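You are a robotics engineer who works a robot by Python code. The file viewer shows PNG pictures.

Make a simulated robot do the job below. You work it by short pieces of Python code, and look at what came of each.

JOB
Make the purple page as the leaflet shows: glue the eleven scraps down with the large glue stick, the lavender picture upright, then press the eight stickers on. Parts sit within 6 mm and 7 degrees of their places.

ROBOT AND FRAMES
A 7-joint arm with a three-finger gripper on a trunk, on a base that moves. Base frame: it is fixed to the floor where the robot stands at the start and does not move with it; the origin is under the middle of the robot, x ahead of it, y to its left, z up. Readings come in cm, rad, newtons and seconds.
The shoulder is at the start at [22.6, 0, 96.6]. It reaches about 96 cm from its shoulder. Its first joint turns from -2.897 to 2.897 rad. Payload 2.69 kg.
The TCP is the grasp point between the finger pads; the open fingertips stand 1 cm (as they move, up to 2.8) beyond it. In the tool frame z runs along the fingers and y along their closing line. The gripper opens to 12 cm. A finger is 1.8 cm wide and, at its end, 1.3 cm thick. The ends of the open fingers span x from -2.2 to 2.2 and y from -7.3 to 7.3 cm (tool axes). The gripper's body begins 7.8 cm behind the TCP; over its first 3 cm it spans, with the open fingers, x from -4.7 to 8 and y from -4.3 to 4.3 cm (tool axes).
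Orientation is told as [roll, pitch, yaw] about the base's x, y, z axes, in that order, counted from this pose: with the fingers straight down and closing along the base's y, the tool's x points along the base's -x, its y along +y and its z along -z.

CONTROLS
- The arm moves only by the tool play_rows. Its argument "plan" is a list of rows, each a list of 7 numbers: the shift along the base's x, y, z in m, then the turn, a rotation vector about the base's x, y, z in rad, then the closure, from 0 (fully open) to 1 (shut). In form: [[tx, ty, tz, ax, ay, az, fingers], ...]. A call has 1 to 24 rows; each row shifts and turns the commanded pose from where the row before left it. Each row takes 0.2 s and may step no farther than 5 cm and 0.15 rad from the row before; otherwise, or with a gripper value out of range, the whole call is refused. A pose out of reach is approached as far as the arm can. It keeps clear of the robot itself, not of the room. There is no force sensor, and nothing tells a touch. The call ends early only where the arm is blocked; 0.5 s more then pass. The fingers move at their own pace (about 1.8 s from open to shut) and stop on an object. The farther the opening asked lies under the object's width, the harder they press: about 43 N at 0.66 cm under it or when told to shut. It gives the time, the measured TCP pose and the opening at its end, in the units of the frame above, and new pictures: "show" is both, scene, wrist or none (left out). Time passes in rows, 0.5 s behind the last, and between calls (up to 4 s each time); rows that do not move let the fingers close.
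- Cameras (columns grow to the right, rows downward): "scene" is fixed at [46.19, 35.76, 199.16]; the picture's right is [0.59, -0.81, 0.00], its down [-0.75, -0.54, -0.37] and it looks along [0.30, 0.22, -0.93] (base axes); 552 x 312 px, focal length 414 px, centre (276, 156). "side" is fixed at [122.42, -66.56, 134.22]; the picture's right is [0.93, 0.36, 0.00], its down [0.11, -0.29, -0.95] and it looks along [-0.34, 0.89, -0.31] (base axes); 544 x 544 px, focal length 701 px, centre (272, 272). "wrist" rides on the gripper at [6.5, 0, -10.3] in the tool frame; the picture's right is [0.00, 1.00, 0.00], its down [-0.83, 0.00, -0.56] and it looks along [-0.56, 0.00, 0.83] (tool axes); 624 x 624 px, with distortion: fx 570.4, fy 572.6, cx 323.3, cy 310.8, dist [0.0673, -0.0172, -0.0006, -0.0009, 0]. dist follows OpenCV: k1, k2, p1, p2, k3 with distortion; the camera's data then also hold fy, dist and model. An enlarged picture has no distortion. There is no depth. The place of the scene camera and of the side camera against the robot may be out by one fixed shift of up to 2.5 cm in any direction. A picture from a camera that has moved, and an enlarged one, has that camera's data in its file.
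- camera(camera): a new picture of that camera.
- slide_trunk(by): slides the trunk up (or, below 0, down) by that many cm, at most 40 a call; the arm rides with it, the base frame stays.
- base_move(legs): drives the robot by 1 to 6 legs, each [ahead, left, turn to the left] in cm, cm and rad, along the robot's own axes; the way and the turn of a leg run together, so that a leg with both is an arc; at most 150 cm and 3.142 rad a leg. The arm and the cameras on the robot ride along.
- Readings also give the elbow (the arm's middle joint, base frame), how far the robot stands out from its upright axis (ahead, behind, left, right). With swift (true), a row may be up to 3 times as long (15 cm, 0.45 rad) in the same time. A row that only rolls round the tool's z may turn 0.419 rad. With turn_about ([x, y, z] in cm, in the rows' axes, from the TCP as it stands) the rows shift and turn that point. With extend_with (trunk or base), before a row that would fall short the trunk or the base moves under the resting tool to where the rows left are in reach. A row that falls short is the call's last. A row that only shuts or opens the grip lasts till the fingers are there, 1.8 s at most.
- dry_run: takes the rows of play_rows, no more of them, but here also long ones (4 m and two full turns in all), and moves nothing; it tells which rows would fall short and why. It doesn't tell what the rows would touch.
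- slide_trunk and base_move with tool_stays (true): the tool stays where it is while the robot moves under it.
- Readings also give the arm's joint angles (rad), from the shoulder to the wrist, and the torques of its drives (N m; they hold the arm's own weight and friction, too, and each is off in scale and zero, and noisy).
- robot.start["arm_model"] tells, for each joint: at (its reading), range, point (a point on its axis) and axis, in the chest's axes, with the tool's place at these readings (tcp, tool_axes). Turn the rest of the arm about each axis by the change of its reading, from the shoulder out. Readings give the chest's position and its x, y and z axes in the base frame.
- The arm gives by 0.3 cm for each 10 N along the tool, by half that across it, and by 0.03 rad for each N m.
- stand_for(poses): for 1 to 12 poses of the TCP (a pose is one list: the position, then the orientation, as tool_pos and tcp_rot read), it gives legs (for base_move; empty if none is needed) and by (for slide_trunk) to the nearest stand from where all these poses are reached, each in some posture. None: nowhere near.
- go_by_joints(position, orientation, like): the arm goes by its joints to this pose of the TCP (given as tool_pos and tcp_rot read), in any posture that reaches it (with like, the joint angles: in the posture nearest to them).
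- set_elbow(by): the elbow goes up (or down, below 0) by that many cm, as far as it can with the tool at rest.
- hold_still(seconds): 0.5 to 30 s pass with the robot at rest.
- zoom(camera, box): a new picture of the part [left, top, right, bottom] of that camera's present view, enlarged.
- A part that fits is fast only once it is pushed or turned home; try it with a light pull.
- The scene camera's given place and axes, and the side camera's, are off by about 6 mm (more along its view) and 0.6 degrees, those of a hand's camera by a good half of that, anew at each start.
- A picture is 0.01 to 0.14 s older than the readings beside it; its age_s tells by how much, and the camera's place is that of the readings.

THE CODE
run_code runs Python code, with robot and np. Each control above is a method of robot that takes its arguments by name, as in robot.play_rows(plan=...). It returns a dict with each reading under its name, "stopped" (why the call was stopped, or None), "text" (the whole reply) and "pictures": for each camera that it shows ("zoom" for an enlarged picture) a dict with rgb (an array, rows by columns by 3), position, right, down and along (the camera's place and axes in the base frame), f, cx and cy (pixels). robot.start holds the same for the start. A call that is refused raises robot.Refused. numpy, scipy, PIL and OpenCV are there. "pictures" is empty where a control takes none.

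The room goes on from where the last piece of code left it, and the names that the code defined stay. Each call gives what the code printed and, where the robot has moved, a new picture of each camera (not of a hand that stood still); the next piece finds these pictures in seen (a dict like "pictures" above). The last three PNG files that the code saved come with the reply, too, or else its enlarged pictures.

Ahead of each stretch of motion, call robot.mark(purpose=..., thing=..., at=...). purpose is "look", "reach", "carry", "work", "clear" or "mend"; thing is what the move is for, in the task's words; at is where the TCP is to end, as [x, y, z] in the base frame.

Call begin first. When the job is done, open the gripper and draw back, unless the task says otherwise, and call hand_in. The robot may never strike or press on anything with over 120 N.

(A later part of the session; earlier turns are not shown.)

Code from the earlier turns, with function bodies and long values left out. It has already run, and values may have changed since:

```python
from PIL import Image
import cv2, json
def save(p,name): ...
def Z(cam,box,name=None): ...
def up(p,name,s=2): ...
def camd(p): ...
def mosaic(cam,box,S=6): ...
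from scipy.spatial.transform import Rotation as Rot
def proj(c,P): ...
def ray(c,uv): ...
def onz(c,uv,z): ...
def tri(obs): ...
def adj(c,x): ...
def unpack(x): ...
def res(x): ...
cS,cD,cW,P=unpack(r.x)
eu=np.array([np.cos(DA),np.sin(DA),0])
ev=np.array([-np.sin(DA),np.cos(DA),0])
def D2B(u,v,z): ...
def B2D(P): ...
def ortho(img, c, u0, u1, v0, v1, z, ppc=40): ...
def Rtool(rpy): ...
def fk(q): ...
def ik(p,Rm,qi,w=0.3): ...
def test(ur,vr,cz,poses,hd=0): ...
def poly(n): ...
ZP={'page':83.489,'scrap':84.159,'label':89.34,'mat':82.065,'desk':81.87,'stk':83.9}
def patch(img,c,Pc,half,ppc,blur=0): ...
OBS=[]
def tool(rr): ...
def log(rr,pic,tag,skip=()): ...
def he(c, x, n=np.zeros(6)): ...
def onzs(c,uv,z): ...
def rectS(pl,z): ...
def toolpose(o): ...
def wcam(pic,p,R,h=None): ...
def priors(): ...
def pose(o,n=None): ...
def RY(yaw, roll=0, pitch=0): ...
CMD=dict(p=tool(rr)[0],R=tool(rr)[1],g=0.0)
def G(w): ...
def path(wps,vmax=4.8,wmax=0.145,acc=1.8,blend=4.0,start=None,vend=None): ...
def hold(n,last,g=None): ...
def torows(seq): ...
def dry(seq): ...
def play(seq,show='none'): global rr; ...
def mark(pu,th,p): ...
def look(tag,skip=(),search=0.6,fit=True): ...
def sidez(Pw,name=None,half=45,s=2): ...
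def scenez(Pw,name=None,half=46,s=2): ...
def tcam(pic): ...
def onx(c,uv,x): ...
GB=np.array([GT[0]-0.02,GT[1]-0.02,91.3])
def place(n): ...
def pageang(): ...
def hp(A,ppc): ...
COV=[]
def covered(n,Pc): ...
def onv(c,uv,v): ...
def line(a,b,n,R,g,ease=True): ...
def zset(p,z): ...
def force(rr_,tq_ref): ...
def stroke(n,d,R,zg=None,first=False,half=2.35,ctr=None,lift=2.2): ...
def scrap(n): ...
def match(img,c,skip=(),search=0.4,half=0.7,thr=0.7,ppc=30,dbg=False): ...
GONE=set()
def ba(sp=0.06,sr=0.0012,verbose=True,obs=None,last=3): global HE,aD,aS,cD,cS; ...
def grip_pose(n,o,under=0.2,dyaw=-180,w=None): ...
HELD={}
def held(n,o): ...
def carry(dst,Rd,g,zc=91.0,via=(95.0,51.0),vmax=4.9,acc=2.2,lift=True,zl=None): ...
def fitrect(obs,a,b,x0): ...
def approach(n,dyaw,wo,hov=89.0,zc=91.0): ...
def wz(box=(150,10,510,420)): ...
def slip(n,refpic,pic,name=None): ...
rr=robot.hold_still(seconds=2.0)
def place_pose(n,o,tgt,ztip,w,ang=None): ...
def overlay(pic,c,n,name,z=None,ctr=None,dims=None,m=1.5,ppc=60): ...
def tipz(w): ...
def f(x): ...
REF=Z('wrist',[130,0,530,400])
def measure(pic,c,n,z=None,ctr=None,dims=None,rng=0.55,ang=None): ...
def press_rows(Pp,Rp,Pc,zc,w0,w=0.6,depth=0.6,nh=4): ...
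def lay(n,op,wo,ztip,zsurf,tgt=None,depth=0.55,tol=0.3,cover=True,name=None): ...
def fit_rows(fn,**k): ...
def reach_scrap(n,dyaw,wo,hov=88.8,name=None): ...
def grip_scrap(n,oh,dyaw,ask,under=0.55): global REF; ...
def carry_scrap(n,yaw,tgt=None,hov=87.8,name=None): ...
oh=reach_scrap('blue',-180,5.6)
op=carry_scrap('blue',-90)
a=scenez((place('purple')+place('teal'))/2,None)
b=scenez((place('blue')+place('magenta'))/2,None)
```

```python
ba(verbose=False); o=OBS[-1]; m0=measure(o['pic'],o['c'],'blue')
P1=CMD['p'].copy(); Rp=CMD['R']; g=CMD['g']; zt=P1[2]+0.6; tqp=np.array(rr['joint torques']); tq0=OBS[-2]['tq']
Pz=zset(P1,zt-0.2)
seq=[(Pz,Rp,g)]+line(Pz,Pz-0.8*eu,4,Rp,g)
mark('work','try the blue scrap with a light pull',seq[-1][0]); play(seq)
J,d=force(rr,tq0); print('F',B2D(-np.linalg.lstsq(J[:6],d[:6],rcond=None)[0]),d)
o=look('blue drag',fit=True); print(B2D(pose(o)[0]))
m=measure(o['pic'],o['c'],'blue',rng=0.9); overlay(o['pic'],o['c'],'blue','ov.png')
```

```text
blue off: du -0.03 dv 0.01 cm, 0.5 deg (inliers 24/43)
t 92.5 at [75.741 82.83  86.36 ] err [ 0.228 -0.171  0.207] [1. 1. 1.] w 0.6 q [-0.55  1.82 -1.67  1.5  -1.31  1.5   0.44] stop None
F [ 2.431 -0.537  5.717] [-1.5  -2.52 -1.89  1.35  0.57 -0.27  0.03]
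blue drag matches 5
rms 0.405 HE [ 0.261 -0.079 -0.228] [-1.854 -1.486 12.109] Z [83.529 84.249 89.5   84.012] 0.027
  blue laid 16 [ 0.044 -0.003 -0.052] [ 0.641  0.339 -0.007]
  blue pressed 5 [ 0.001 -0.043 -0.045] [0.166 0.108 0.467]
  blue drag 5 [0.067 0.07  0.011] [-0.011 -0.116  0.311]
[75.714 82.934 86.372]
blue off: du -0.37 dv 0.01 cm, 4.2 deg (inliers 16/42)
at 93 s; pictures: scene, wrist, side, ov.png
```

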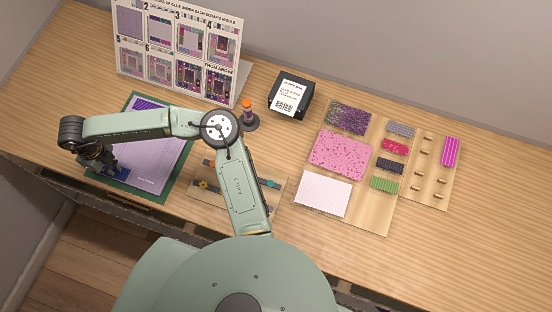

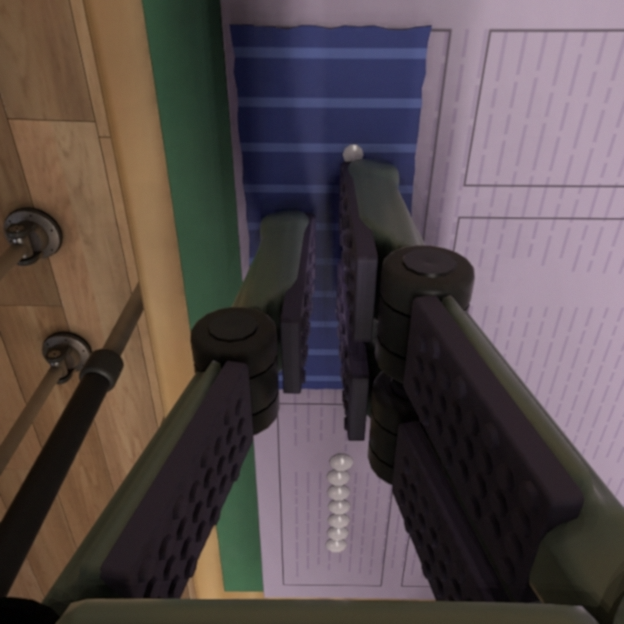

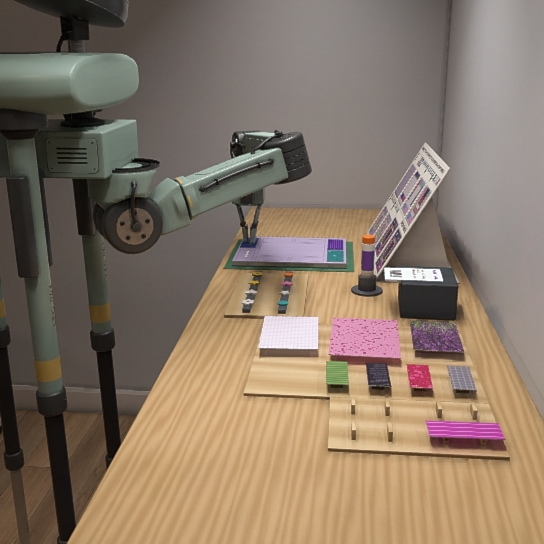

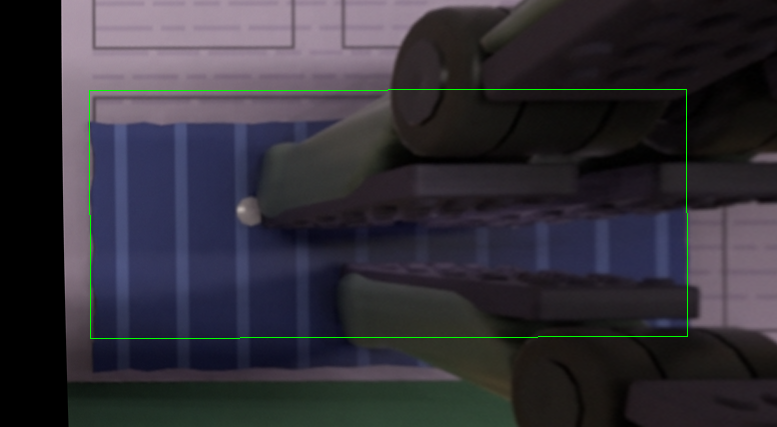

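```python
COV.pop()
P1=CMD['p'].copy(); PK=D2B(83.0,67.35,P1[2])
seq=path([(D2B(81.0,77.5,P1[2]),Rp,g),(PK,Rp,g)],vmax=1.6,acc=0.5,blend=4)
seq+=[(PK,Rp,g),(zset(PK,PK[2]+0.25),Rp,g),(zset(PK,PK[2]+1.0),Rp,g)]
mark('mend','blue scrap',PK); play(seq)
o=look('blue parked',fit=True)
BP=np.array([83.0,67.3,0]); m=measure(o['pic'],o['c'],'blue',ctr=BP,rng=0.6); overlay(o['pic'],o['c'],'blue','ov.png',ctr=BP)
```

```text
t 96.6 at [83.092 67.331 86.99 ] err [ 0.092 -0.019 -0.163] [-2.  3.  4.] w 0.63 q [-0.06  1.87 -1.58  1.95 -1.29  1.46  0.4 ] stop None
blue parked matches 6
rms 0.405 HE [ 0.259 -0.084 -0.228] [-1.834 -1.516 12.129] Z [83.53  84.25  89.501 84.013] 0.027
  blue pressed 5 [ 0.008 -0.045 -0.043] [0.174 0.098 0.466]
  blue drag 5 [0.074 0.067 0.013] [ 0.001 -0.126  0.301]
  blue parked 6 [-0.092  0.022 -0.035] [0.001 0.122 0.1  ]
blue off: du 0.23 dv -0.18 cm, 5.0 deg (inliers 13/35)
at 97 s; pictures: scene, wrist, side, ov.png
```

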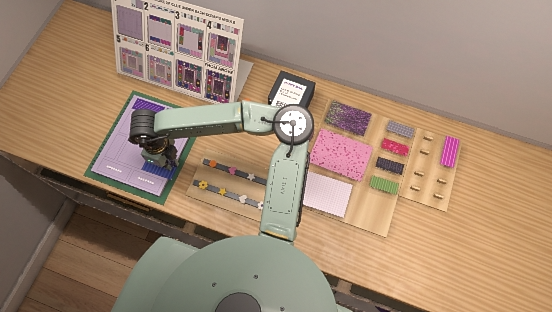

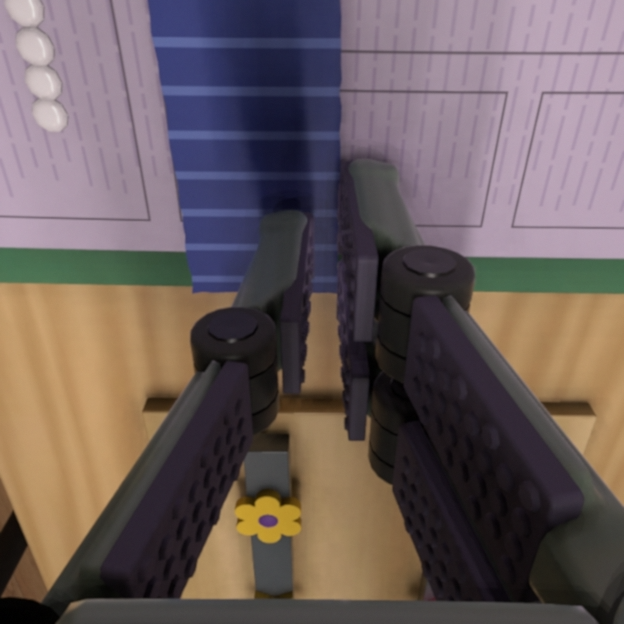

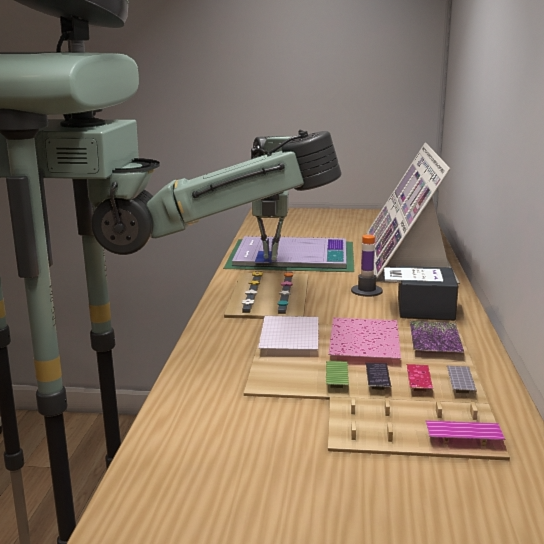

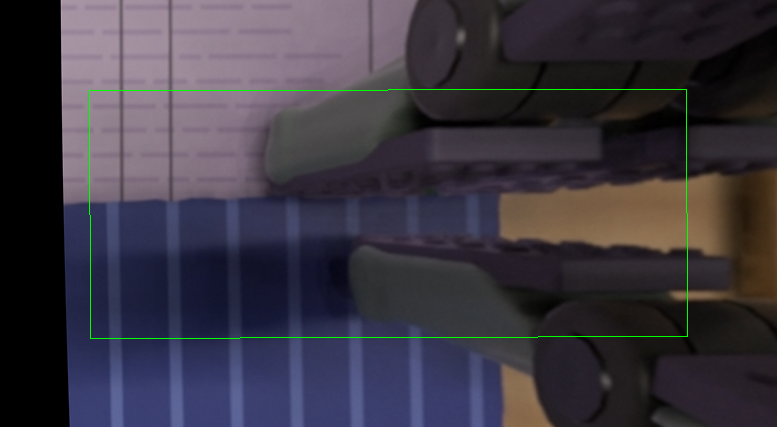

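```python
BP=np.array([81.15,70.45,0]); m=measure(o['pic'],o['c'],'blue',ctr=BP,rng=0.4); BP[:2]+=m[:2]; print(BP)
A=D2B(BP[0],BP[1]+1.3,P1[2]); B=A-3.45*ev
seq=path([(zset(A,87.0),Rp,g),(zset(A,P1[2]+0.25),Rp,g)],acc=1.0,blend=0.5)+[(A,Rp,g)]+line(A,B,5,Rp,g)+[(B,Rp,g),(zset(B,B[2]+0.25),Rp,g),(zset(B,B[2]+1.0),Rp,g)]
mark('mend','blue scrap',B); play(seq)
o=look('blue parked',fit=True)
BP[1]-=3.0; m=measure(o['pic'],o['c'],'blue',ctr=BP,rng=0.6); overlay(o['pic'],o['c'],'blue','ov.png',ctr=BP); print(BP)
```

```text
blue off: du 0.01 dv -0.08 cm, 0.6 deg (inliers 28/33)
[81.16 70.37  0.  ]
t 99.7 at [81.26  68.215 87.09 ] err [ 0.1   -0.005 -0.063] [-2.  3.  4.] w 0.63 q [-0.1   1.88 -1.58  1.95 -1.28  1.45  0.44] stop None
blue parked matches 4
rms 0.405 HE [ 0.259 -0.084 -0.228] [-1.831 -1.503 12.104] Z [83.532 84.252 89.503 84.015] 0.027
  blue pressed 5 [ 0.007 -0.046 -0.043] [0.174 0.099 0.462]
  blue drag 5 [0.073 0.067 0.013] [ 0.001 -0.125  0.301]
  blue parked 6 [-0.093  0.021 -0.035] [0.    0.123 0.1  ]
blue off: du -0.03 dv -0.01 cm, -0.5 deg (inliers 29/50)
[81.16 67.37  0.  ]
at 100 s; pictures: scene, wrist, side, ov.png
```

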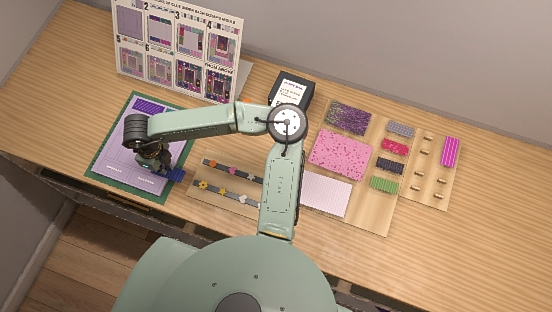

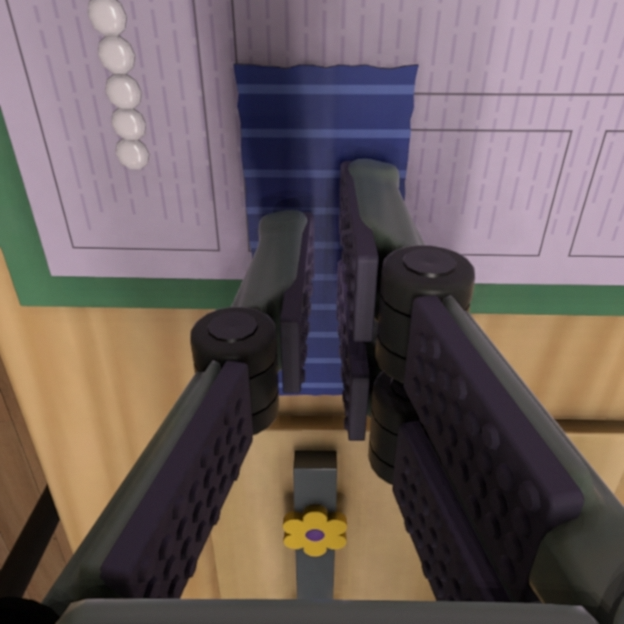

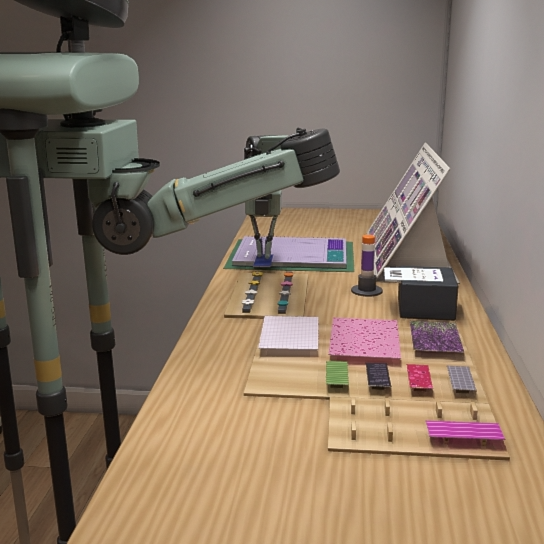

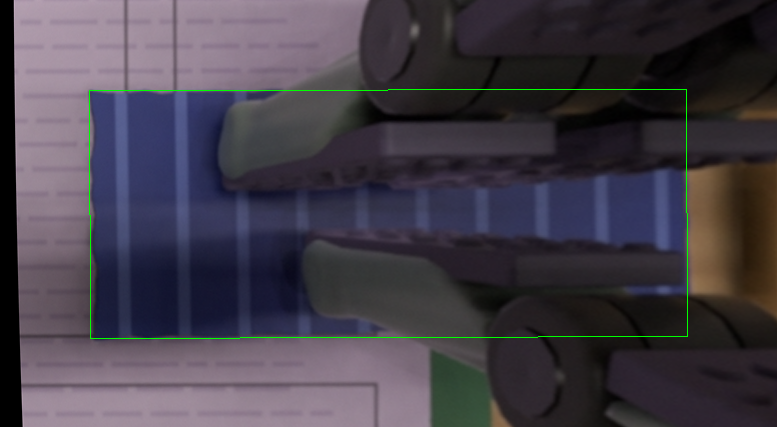

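```python
BP[:2]+=m[:2]
A=zset(place('teal')+0.35*eu+0.1*eu,P1[2]); B=A-0.75*eu
seq=path([(zset(CMD['p'],87.6),Rp,g),(zset(A,87.6),Rp,g),(zset(A,P1[2]+0.3),Rp,g)],acc=1.4,blend=2)+[(A,Rp,g),(A,Rp,g)]+line(A,B,3,Rp,g)
tq0=OBS[-1]['tq']; mark('work','try the teal scrap with a light pull',B); play(seq)
o=look('teal drag',fit=True); print(B2D(pose(o)[0]),B2D(A))
m=measure(o['pic'],o['c'],'teal',rng=0.5); overlay(o['pic'],o['c'],'teal','ov.png')
ref=[x for x in OBS if x['tag']=='teal laid'][0]; J,d=force(rr,ref['tq']); print('F',B2D(-np.linalg.lstsq(J[:6],d[:6],rcond=None)[0]),d)
```

```text
t 102.6 at [98.697 72.455 86.42 ] err [ 0.309 -0.009  0.267] [ 0. -5.  1.] w 0.63 q [-0.16  1.8  -1.66  1.42 -1.34  1.52 -0.03] stop None
teal drag matches 6
rms 0.405 HE [ 0.259 -0.084 -0.228] [-1.869 -1.531 12.111] Z [83.533 84.253 89.504 84.016] 0.027
  blue drag 5 [0.068 0.068 0.014] [-0.016 -0.123  0.282]
  blue parked 6 [-0.098  0.022 -0.033] [0.002 0.13  0.096]
  teal drag 6 [ 0.086 -0.019 -0.032] [ 0.082 -0.155  0.281]
[98.733 72.445 86.402] [99.138 72.463 86.153]
teal off: du 0.06 dv -0.03 cm, -0.3 deg (inliers 23/43)
F [ 4.187 -0.714  7.535] [-1.65 -4.   -2.47  2.29  1.13 -0.11  0.04]
at 103 s; pictures: scene, wrist, side, ov.png
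```

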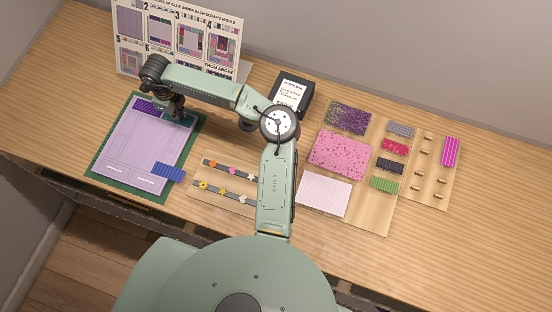

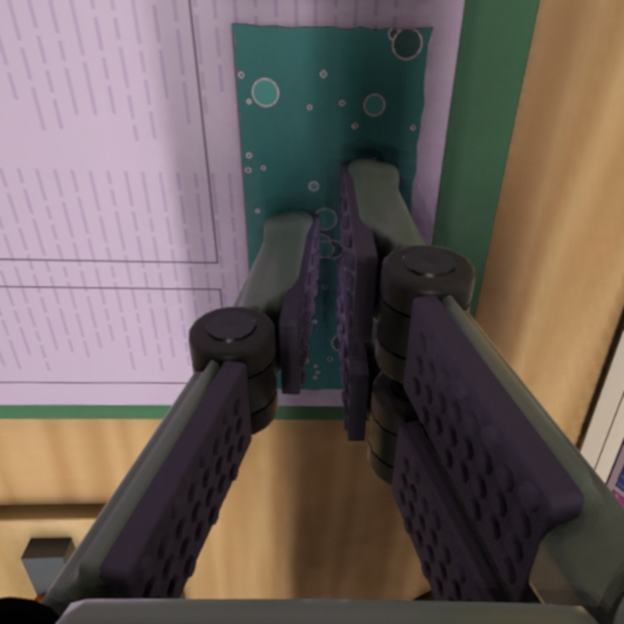

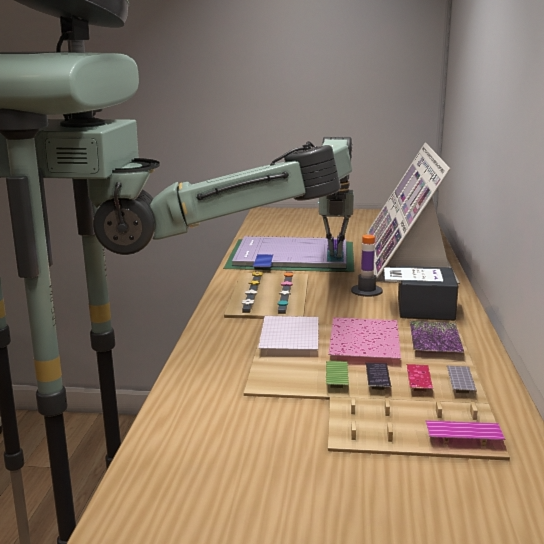

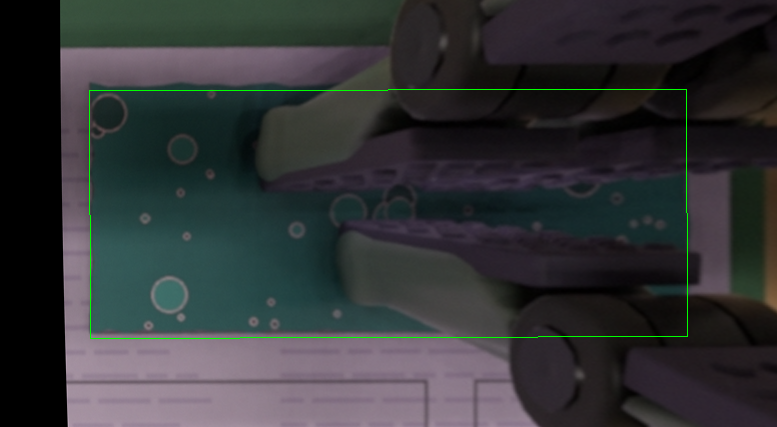

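```python
def stickpos(): return tri([(cS,(1059,612)),(cD,(1014,279))])
print(B2D(stickpos()),B2D(tri([(cS,(1074,730)),(cD,(1002,597))])))
def fetch_glue(yaw,zl=89.0):
    global GB
    GB=zset(stickpos()+D2B(0.02,0.05,0),91.3); p0=CMD['p']; R=RY(yaw); go=G(6.0); d=(GB-p0); d[2]=0; L=np.linalg.norm(d); d/=L
    rv=Rot.from_matrix(R@CMD['R'].T).as_rotvec(); Rt=lambda t: Rot.from_rotvec(rv*t).as_matrix()@CMD['R']
    seq=path([(zset(p0,max(zl,p0[2]+2.5)),CMD['R'],CMD['g']),(zset(GB-7.5*d,99.3),Rt(0.85),go),(zset(GB,99.6),R,go),(GB,R,go)],blend=2.6,vmax=4.5,acc=1.5)
    seq+=[(GB,R,G(2.0))]*3
    if 'every row' not in dry(seq): raise RuntimeError('reach')
    mark('reach','glue stick',GB); play(seq); print('stick w',rr['gripper_width'])
    o=look('stick gripped',fit=False); return o
ogl=fetch_glue(-90)
```

```text
[106.103  51.323  94.583] [106.039  51.26   82.373]
15 rows: every row is in reach
t 106.8 at [106.173  51.312  91.13 ] err [ 0.051 -0.061 -0.17 ] [-1.  7.  1.] w 2.75 q [ 0.39  1.83 -1.51  1.69 -1.3   1.6  -0.27] stop None
stick w 2.75
stick gripped matches 0
at 107 s; pictures: scene, wrist, side
```

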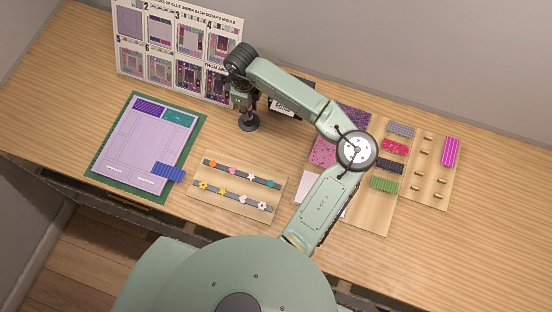

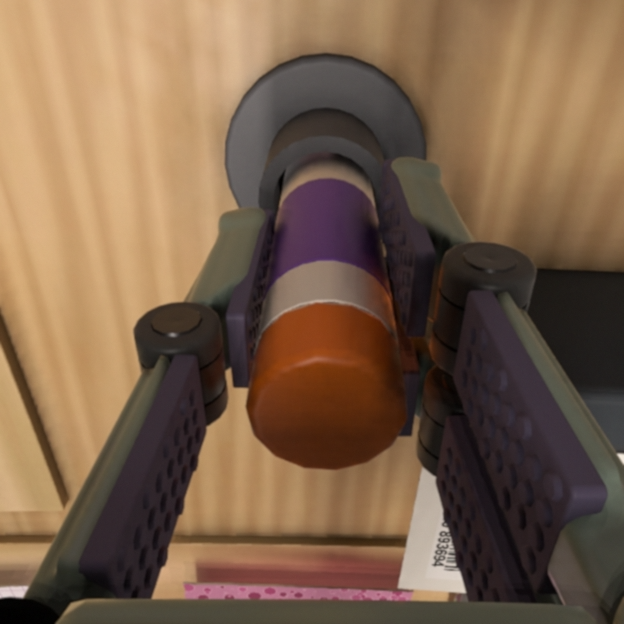

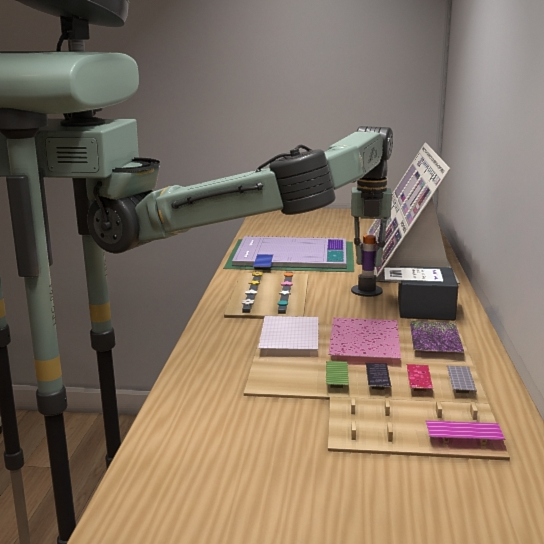

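```python
ZG=91.22; TG={}
def stroke_from_stand(n,d,R,half=2.35,ctr=None,zg=None):
    zg=ZG if zg is None else zg; c=place(n) if ctr is None else ctr
    A=zset(c-half*d,zg); B=zset(c+(half+0.2)*d,zg); g=CMD['g']
    seq=path([(zset(CMD['p'],96.6),CMD['R'],g),(zset(A,zg+3.2),R,g),(zset(A,zg+0.3),R,g)],blend=1.4,vmax=4.8,acc=1.6)
    return seq+[(A,R,g)]+line(A,B,6,R,g),B
seq,B=stroke_from_stand('blue',-ev,RY(-90),half=2.62); dry(seq)
mark('mend','glue stroke for the blue scrap',B); play(seq); TG['blue']=rr['time_s']-1.8
o=look('restroke blue',fit=False); print(B2D(pose(o)[0]-CMD['p']))
a=Z('wrist',[220,0,440,220]); up(a,'rs.png',1.5)
```

```text
22 rows: every row is in reach
t 111.5 at [76.134 80.213 91.47 ] err [-0.127  0.046  0.25 ] [9. 4. 1.] w 2.75 q [-0.47  1.92 -1.62  1.58 -1.23  1.52  0.45] stop None
restroke blue matches 5
[-0.148 -0.01   0.287]
at 112 s; pictures: scene, wrist, side, rs.png
```

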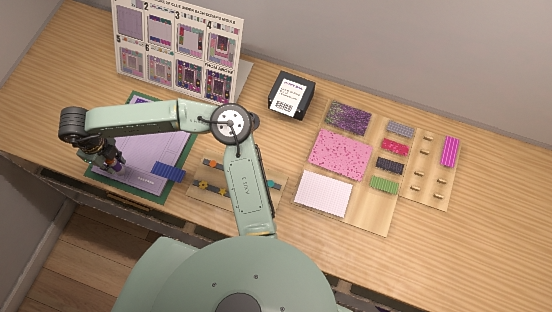

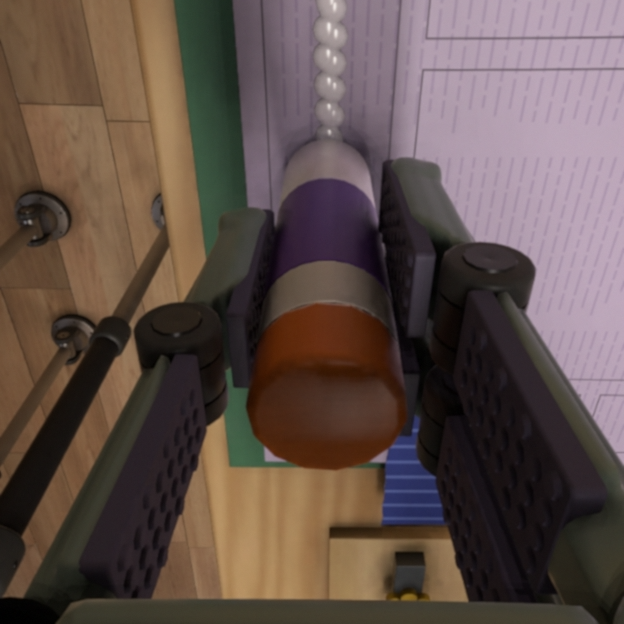

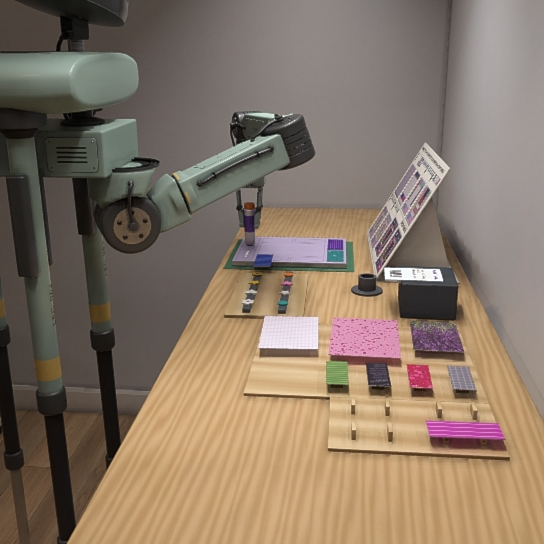

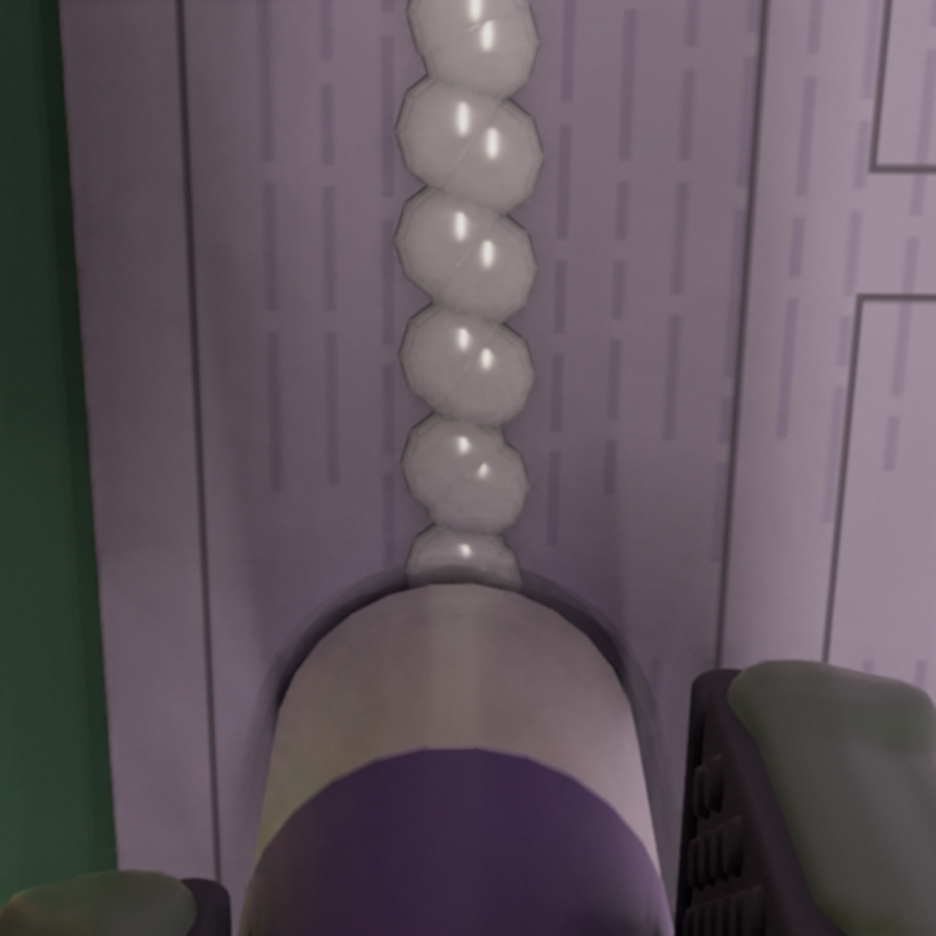

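```python
ZG=91.17
for n,d,h in(('magenta',-ev,2.5),('grey',eu,2.35)):
    seq,B=stroke(n,d,RY(-90),half=h)
    if 'every row' not in dry(seq): raise RuntimeError
    mark('work','glue stroke for the %s scrap'%n,B); play(seq); TG[n]=rr['time_s']-1.8
def to_stand(yaw):
    g=CMD['g']; H=zset(GB,95.0); R=RY(yaw)
    seq=path([(zset(CMD['p'],96.3),CMD['R'],g),(zset(GB,96.8),R,g),(H,R,g)],blend=2.0,vmax=4.5,acc=1.4)
    if 'every row' not in dry(seq): raise RuntimeError
    mark('carry','glue stick',GB); play(seq)
    o=look('over stand',fit=False); print('tcp',B2D(pose(o)[0]),'at grip',B2D(pose(ogl)[0]))
    a=sidez(CMD['p']-[0,0,9],None,half=22); b=Z('wrist',[220,20,440,240]); c=scenez(zset(GB,86),None,half=30)
    Image.fromarray(np.hstack([cv2.resize(a['rgb'],(624,624)),b['rgb'],cv2.resize(c['rgb'][:,120:432],(624,624),interpolation=cv2.INTER_CUBIC)])).save('stand.png'); return o,a,b
o,a_,b_=to_stand(-90)
```

```text
13 rows: every row is in reach
t 114.6 at [76.301 69.831 91.49 ] err [0.011 0.084 0.32 ] [9. 4. 1.] w 2.75 q [-0.19  1.91 -1.48  1.94 -1.23  1.53  0.56] stop None
15 rows: every row is in reach
t 118.1 at [94.309 69.301 91.54 ] err [-0.089  0.054  0.37 ] [1. 4. 2.] w 2.75 q [-0.06  1.84 -1.52  1.6  -1.29  1.61  0.09] stop None
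10 rows: every row is in reach
t 120.4 at [106.202  51.533  94.98 ] err [ 0.08   0.159 -0.02 ] [ 1.  2. -0.] w 2.75 q [ 0.38  1.83 -1.41  1.65 -1.3   1.7  -0.27] stop None
over stand matches 21
tcp [106.182  51.48   94.97 ] at grip [106.187  51.328  91.129]
at 120 s; pictures: scene, wrist, side, stand.png
```

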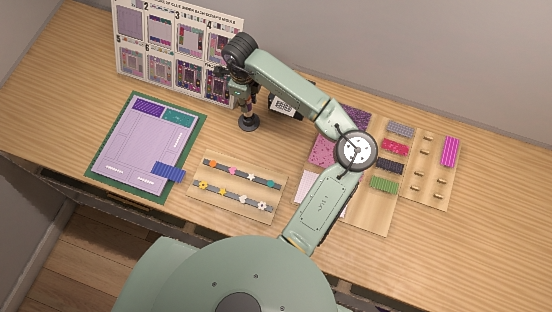

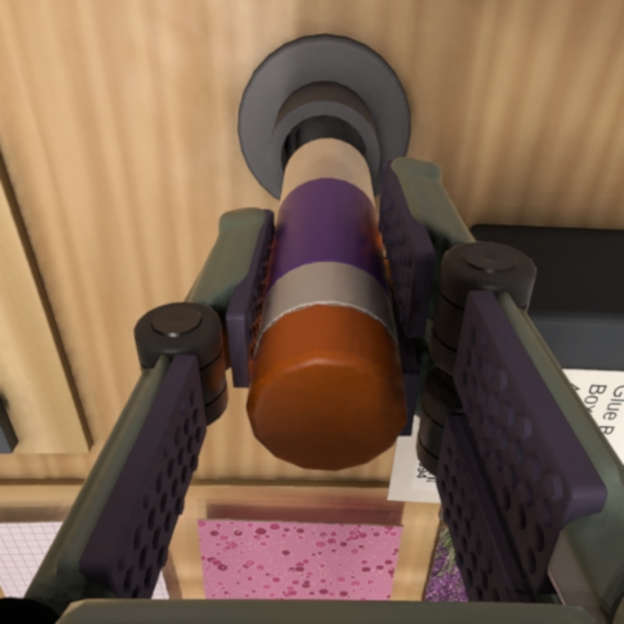

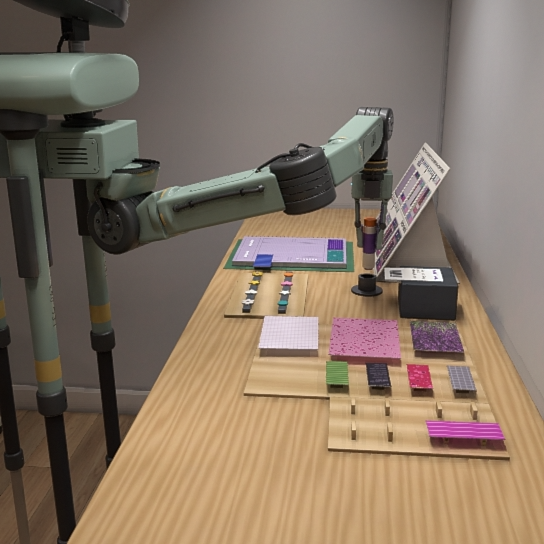

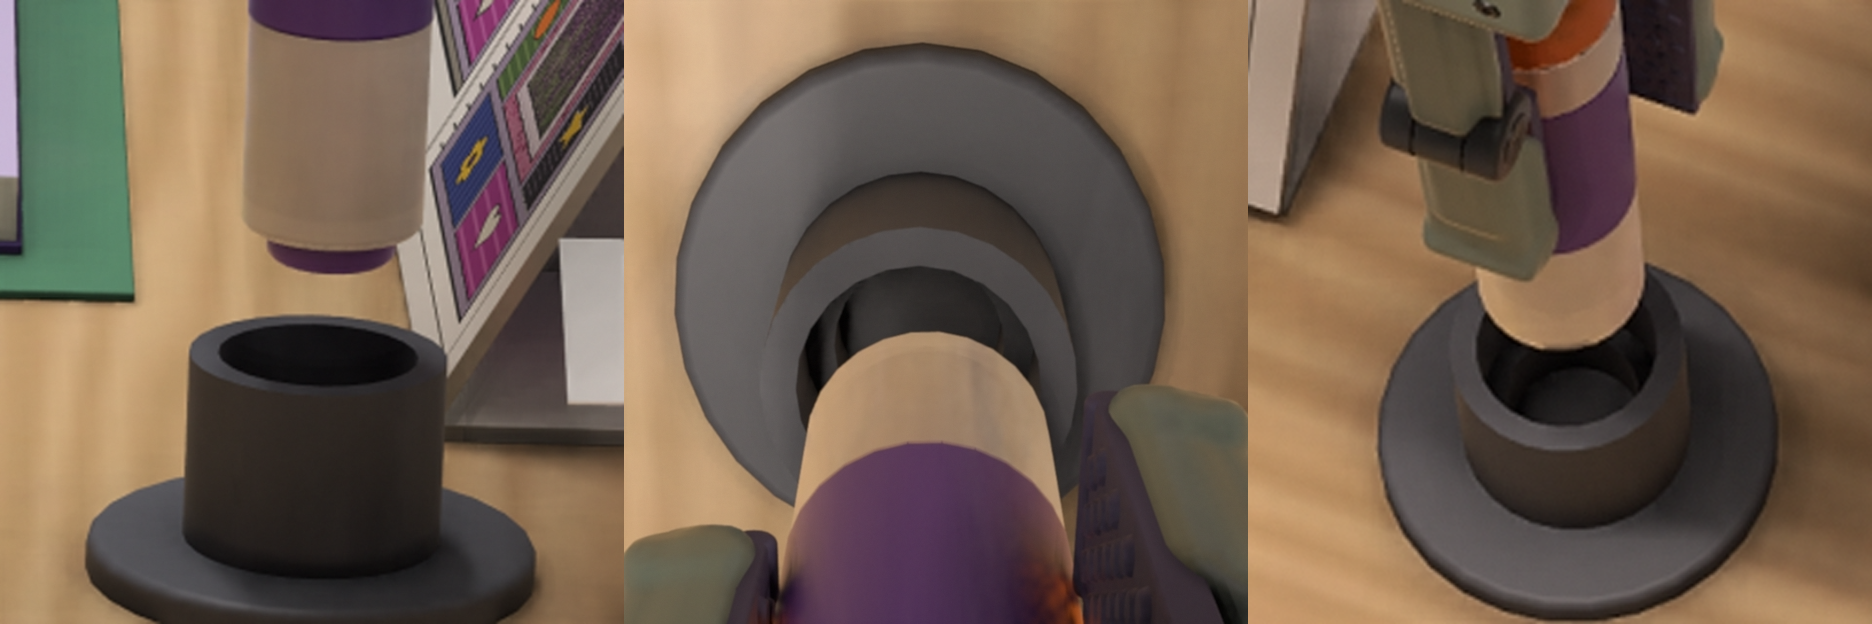

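```python
ba(last=1); print(B2D(pose(o)[0]))
def stow(du,dv,yaw,wo,zrel=91.35):
    g=CMD['g']; R=RY(yaw); Gr=GB+du*eu+dv*ev
    seq=[(zset(Gr,z),R,g) for z in (94.7,93.9,92.9,92.0,91.5,zrel)]; tq0=np.array(rr['joint torques'])
    play(seq); J,d=force(rr,tq0); print('F',B2D(-np.linalg.lstsq(J[:6],d[:6],rcond=None)[0]))
    if rr['tool_pos'][2]>zrel+0.5: raise RuntimeError('stick not home')
    mark('clear','glue stick',zset(Gr,99))
    s=hold(2,seq[-1],G(wo)); return s,Gr
s,Gr=stow(-0.15,-0.1,-90,5.4)
Rb=RY(-90+pageang()); Gb=D2B(BP[0],64.05,88.0)
s+=path([(zset(Gr,99.6),RY(-90),G(5.4)),(zset(Gr,99.6)+0.22*(zset(Gb,99.6)-zset(Gr,99.6)),Rb,G(5.4)),(zset(Gb,90.5),Rb,G(5.4)),(Gb,Rb,G(5.4))],start=s[-1],blend=2.0,acc=1.6)
dry(s); mark('mend','blue scrap',zset(Gb,85.8)); play(s)
oh=look('over parked blue'); m=measure(oh['pic'],oh['c'],'blue',ctr=BP,rng=0.4); overlay(oh['pic'],oh['c'],'blue','ov.png',ctr=BP); print(B2D(pose(oh)[0]-CMD['p']))
```

```text
rms 0.416 HE [ 0.262 -0.092 -0.227] [-1.887 -1.7   12.353] Z [83.531 84.249 89.499 84.012] 0.027
  over stand 21 [ 0.008 -0.068  0.061] [-0.865  0.141 -0.026]
[106.172  51.412  95.031]
t 122.1 at [106.021  51.25   91.4  ] err [ 0.049 -0.023  0.05 ] [ 1.  4. -0.] w 2.75 q [ 0.39  1.78 -1.46  1.7  -1.34  1.66 -0.25] stop None
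F [ 1.597  0.712 -1.382]
14 rows: every row is in reach
t 125.8 at [81.261 64.048 88.06 ] err [ 0.133 -0.002  0.06 ] [ 1.  4. -4.] w 5.4 q [ 0.02  1.87 -1.51  2.08 -1.28  1.48  0.47] stop None
over parked blue matches 2
rms 0.42 HE [ 0.262 -0.094 -0.227] [-1.872 -1.727 12.345] Z [83.532 84.25  89.5   84.013] 0.027
  teal drag 6 [ 0.082 -0.03  -0.031] [ 0.085 -0.152  0.29 ]
  restroke blue 5 [0.009 0.268 0.002] [ 0.814 -0.131  0.494]
  over stand 21 [ 0.008 -0.069  0.061] [-0.865  0.14  -0.028]
blue off: du 0.07 dv -0.03 cm, 0.8 deg (inliers 33/34)
[ 0.037 -0.003  0.023]
at 126 s; pictures: scene, wrist, side, ov.png
```

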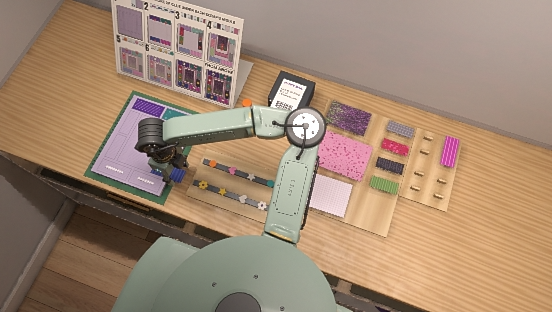

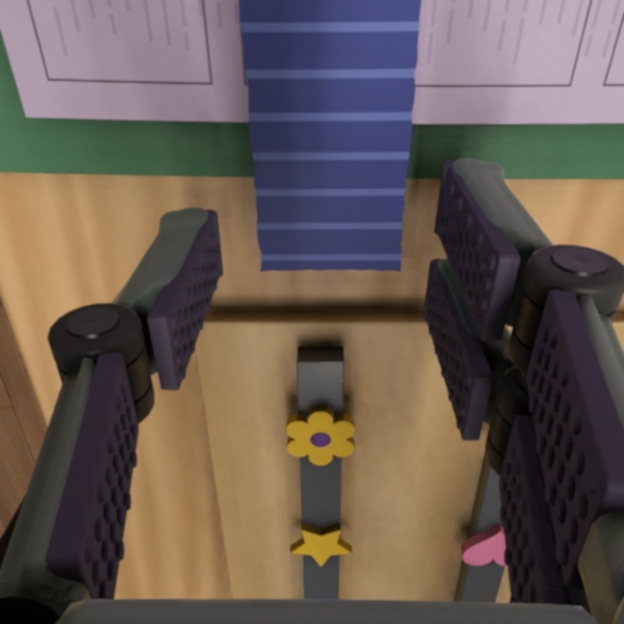

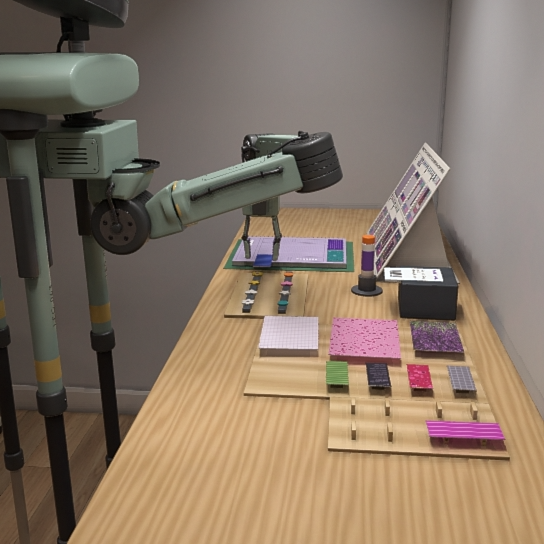

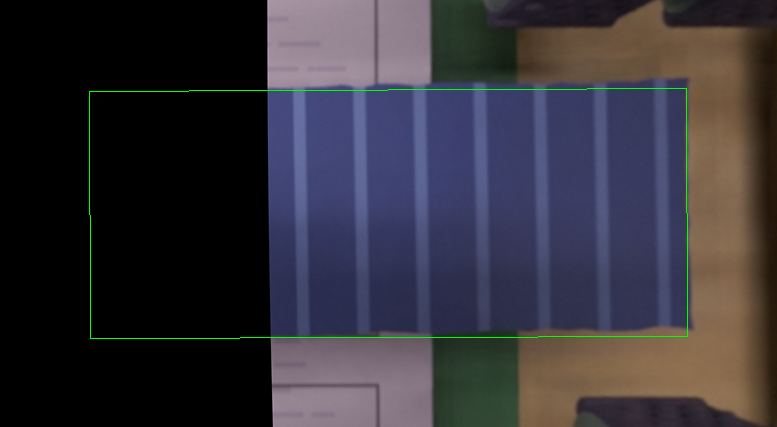

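```python
for x in OBS:
    if x['tag']=='restroke blue': x['m']=[]; x['n']=np.zeros(6)
ba(verbose=False)
ang=pageang()+m[2]; cB=D2B(BP[0]+m[0],BP[1]+m[1],ZP['page']+0.12); Rw=RY(-90+ang); p,R=pose(oh); off=p-oh['cmd'][0]; dR=R@oh['cmd'][1].T
Pt=zset(cB-3.25*Rw[:,0],ZP['page']-0.55+2.8); Pg=Pt-off; Rg=dR.T@Rw; gc=G(3.95)
play(path([(Pg,Rg,CMD['g'])],acc=0.9)+hold(3,(Pg,Rg,gc)))
HELD['blue']=dict(c=(cB-Pt)@Rw,R=Rw.T@RY(90+ang),a=9.95,b=4.12); print(HELD['blue']['c'],rr['gripper_width'])
REF=wz((130,0,530,430))
Rd=RY(-90+pageang()); H=zset(place('blue')-Rd@HELD['blue']['c'],87.8)
seq=path([(zset(Pg,88.0),Rg,gc),(zset(H,88.6),Rd,gc),(H,Rd,gc)],blend=1.2,vmax=4.2,acc=1.3); dry(seq)
mark('carry','blue scrap',H-[0,0,1.4]); play(seq)
op=look('blue over page'); print(B2D(pose(op)[0]-CMD['p']))
A1=wz((130,0,530,430)); Image.fromarray(np.hstack([REF['rgb'],A1['rgb']])).save('cr.png'); print('age',rr['time_s']-TG['blue'])
```

```text
t 128.0 at [81.303 63.974 85.65 ] err [ 0.084 -0.105 -0.109] [ 0.  5. -2.] w 4.14 q [ 0.01  1.84 -1.56  2.08 -1.33  1.45  0.46] stop None
[ 3.25 -0.    2.13] 4.14
8 rows: every row is in reach
t 130.0 at [76.346 79.699 87.77 ] err [ 0.074 -0.041 -0.03 ] [-3.  6.  6.] w 4.14 q [-0.45  1.84 -1.62  1.61 -1.29  1.5   0.46] stop None
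blue over page matches 8
rms 0.405 HE [ 0.257 -0.09  -0.224] [-1.679 -1.549 12.2  ] Z [83.533 84.251 89.501 84.014] 0.027
  teal drag 6 [ 0.089 -0.022 -0.034] [ 0.089 -0.164  0.291]
  over stand 21 [ 0.011 -0.063  0.058] [-0.788  0.118  0.002]
  blue over page 8 [-0.097  0.08   0.011] [-0.322  0.12   0.354]
[ 0.013 -0.008 -0.063]
age 20.299999999999997
at 130 s; pictures: scene, wrist, side, cr.png
```

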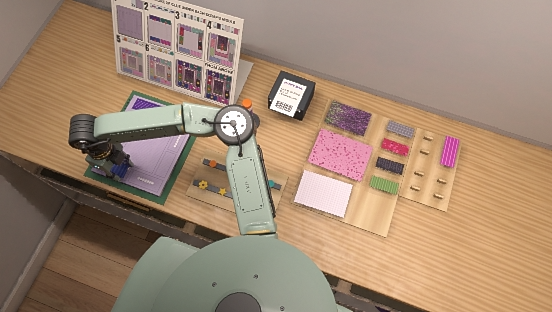

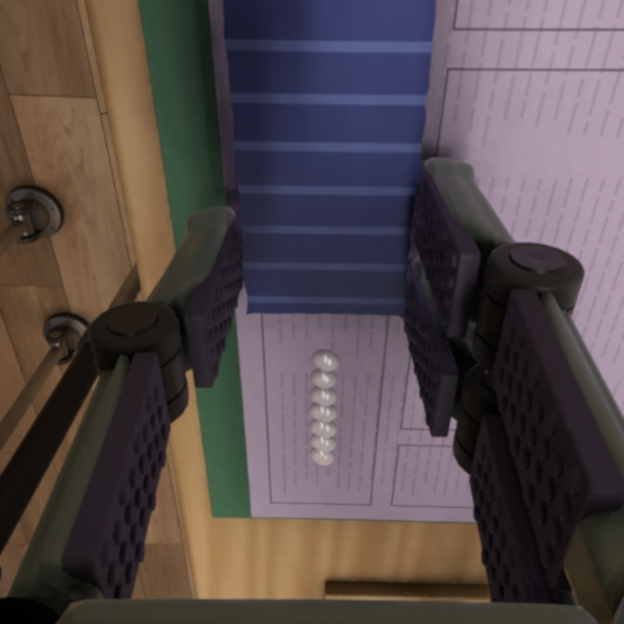

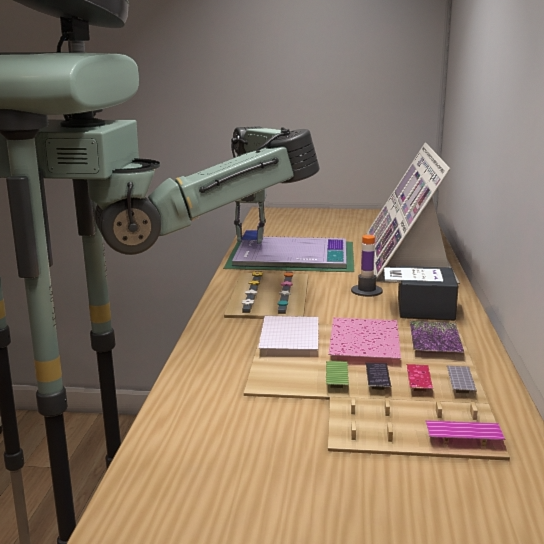

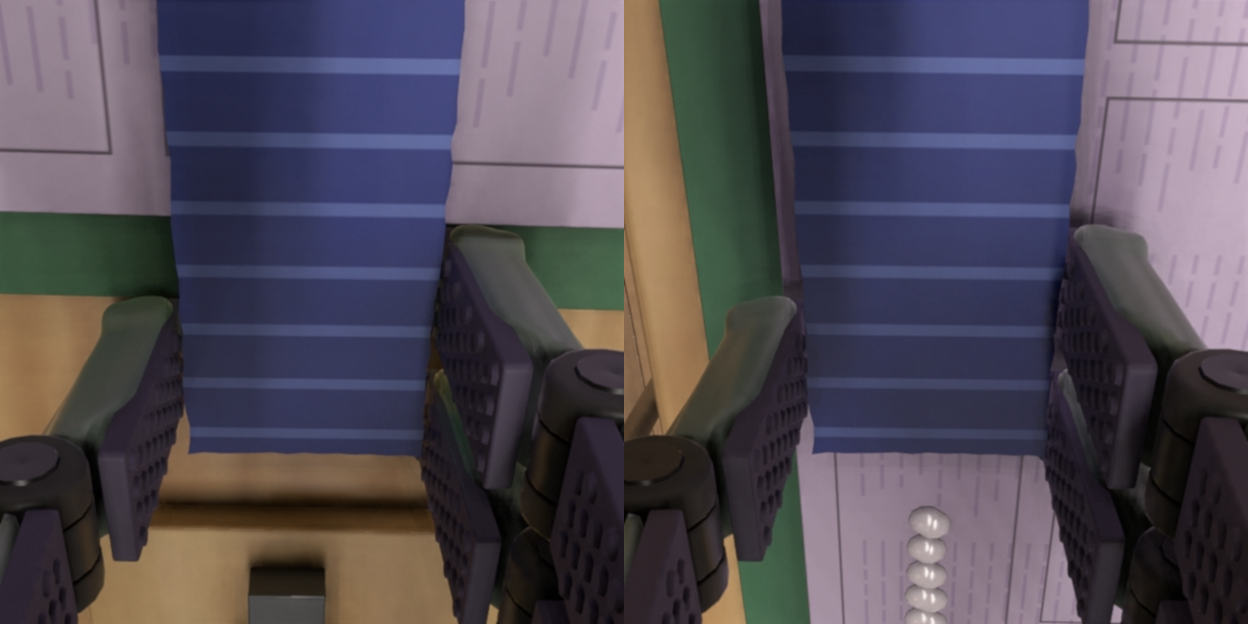

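```python
o=lay('blue',op,5.0,ZP['page']+0.13,ZP['page']+0.12,depth=0.55); print({k:round(rr['time_s']-v) for k,v in TG.items()})
```

```text
t 131.5 at [76.302 79.763 86.54 ] err [0.041 0.024 0.014] [1. 6. 2.] w 5.04 q [-0.46  1.83 -1.64  1.62 -1.32  1.48  0.48] stop None
blue laid matches 12
rms 0.405 HE [ 0.258 -0.091 -0.224] [-1.679 -1.611 12.221] Z [83.536 84.254 89.504 84.017] 0.027
  over stand 21 [ 0.009 -0.064  0.059] [-0.805  0.125 -0.016]
  blue over page 8 [-0.1    0.079  0.012] [-0.329  0.122  0.328]
  blue laid 12 [ 0.044  0.016 -0.055] [ 0.157 -0.094  0.389]
blue off: du 0.04 dv 0.06 cm, 0.2 deg (inliers 24/34)
t 133.6 at [76.31  83.016 86.44 ] err [0.058 0.026 0.566] [2. 5. 2.] w 0.61 q [-0.55  1.82 -1.66  1.49 -1.32  1.5   0.44] stop None
press N 9.06419018464228
blue pressed matches 3
{'blue': 24, 'magenta': 21, 'grey': 17}
at 134 s; pictures: scene, wrist, side, ov_blue.png
```

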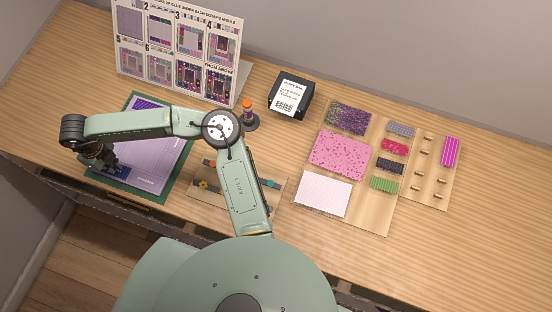

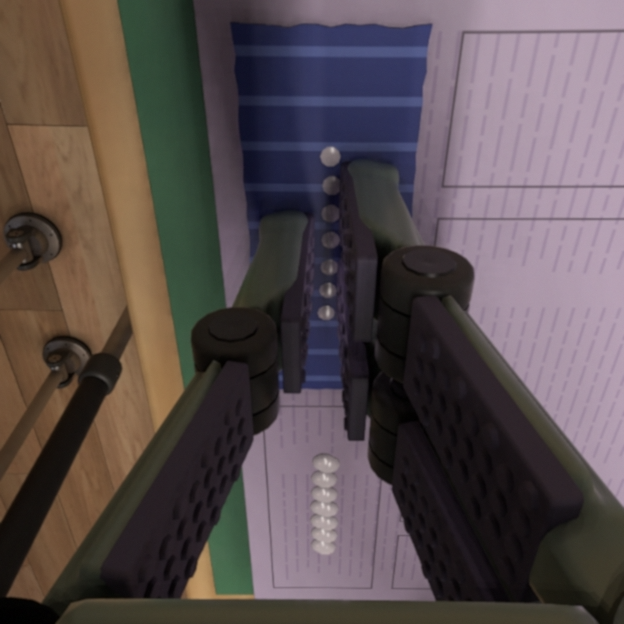

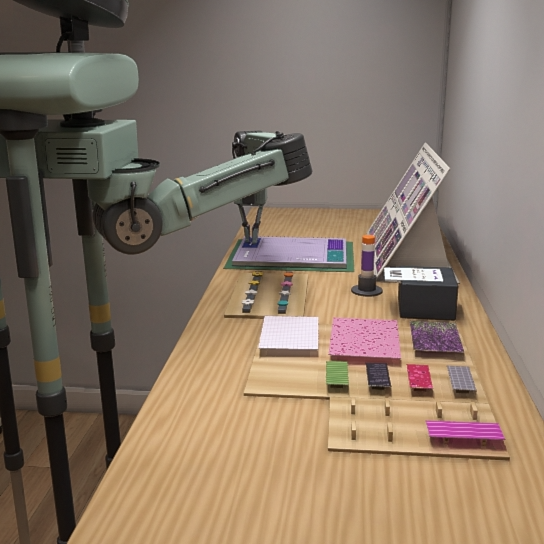

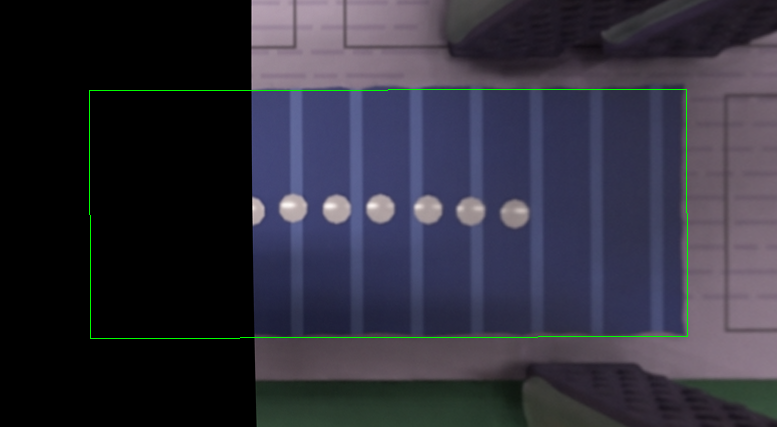

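```python
def tug(n,d,dist=0.7,ease=0.33,z=None,tgt=None):
    P1=CMD['p'].copy(); R=CMD['R']; g=CMD['g']; Pz=P1+[0,0,ease]; o0_=OBS[-1]
    seq=[(Pz,R,g)]+line(Pz,Pz+dist*d,3,R,g)
    mark('work','try the %s scrap with a light pull'%n,seq[-1][0]); play(seq)
    o=look(n+' tug',fit=False)
    ims=[overlay(x['pic'],wcam(x['pic'],*pose(x)),n,None,z=z,ctr=None if tgt is None else B2D(tgt)) for x in (o0_,o)]
    Image.fromarray(np.vstack(ims)).save('tug.png'); print('hand moved',B2D(pose(o)[0]-pose(o0_)[0])); return o
o=tug('blue',eu)
```

```text
t 134.7 at [76.756 82.977 86.45 ] err [-0.197 -0.013  0.246] [ 4. 11.  1.] w 0.56 q [-0.54  1.81 -1.66  1.48 -1.32  1.5   0.42] stop None
blue tug matches 4
hand moved [ 0.475 -0.088  0.021]
at 135 s; pictures: scene, wrist, side, tug.png
```

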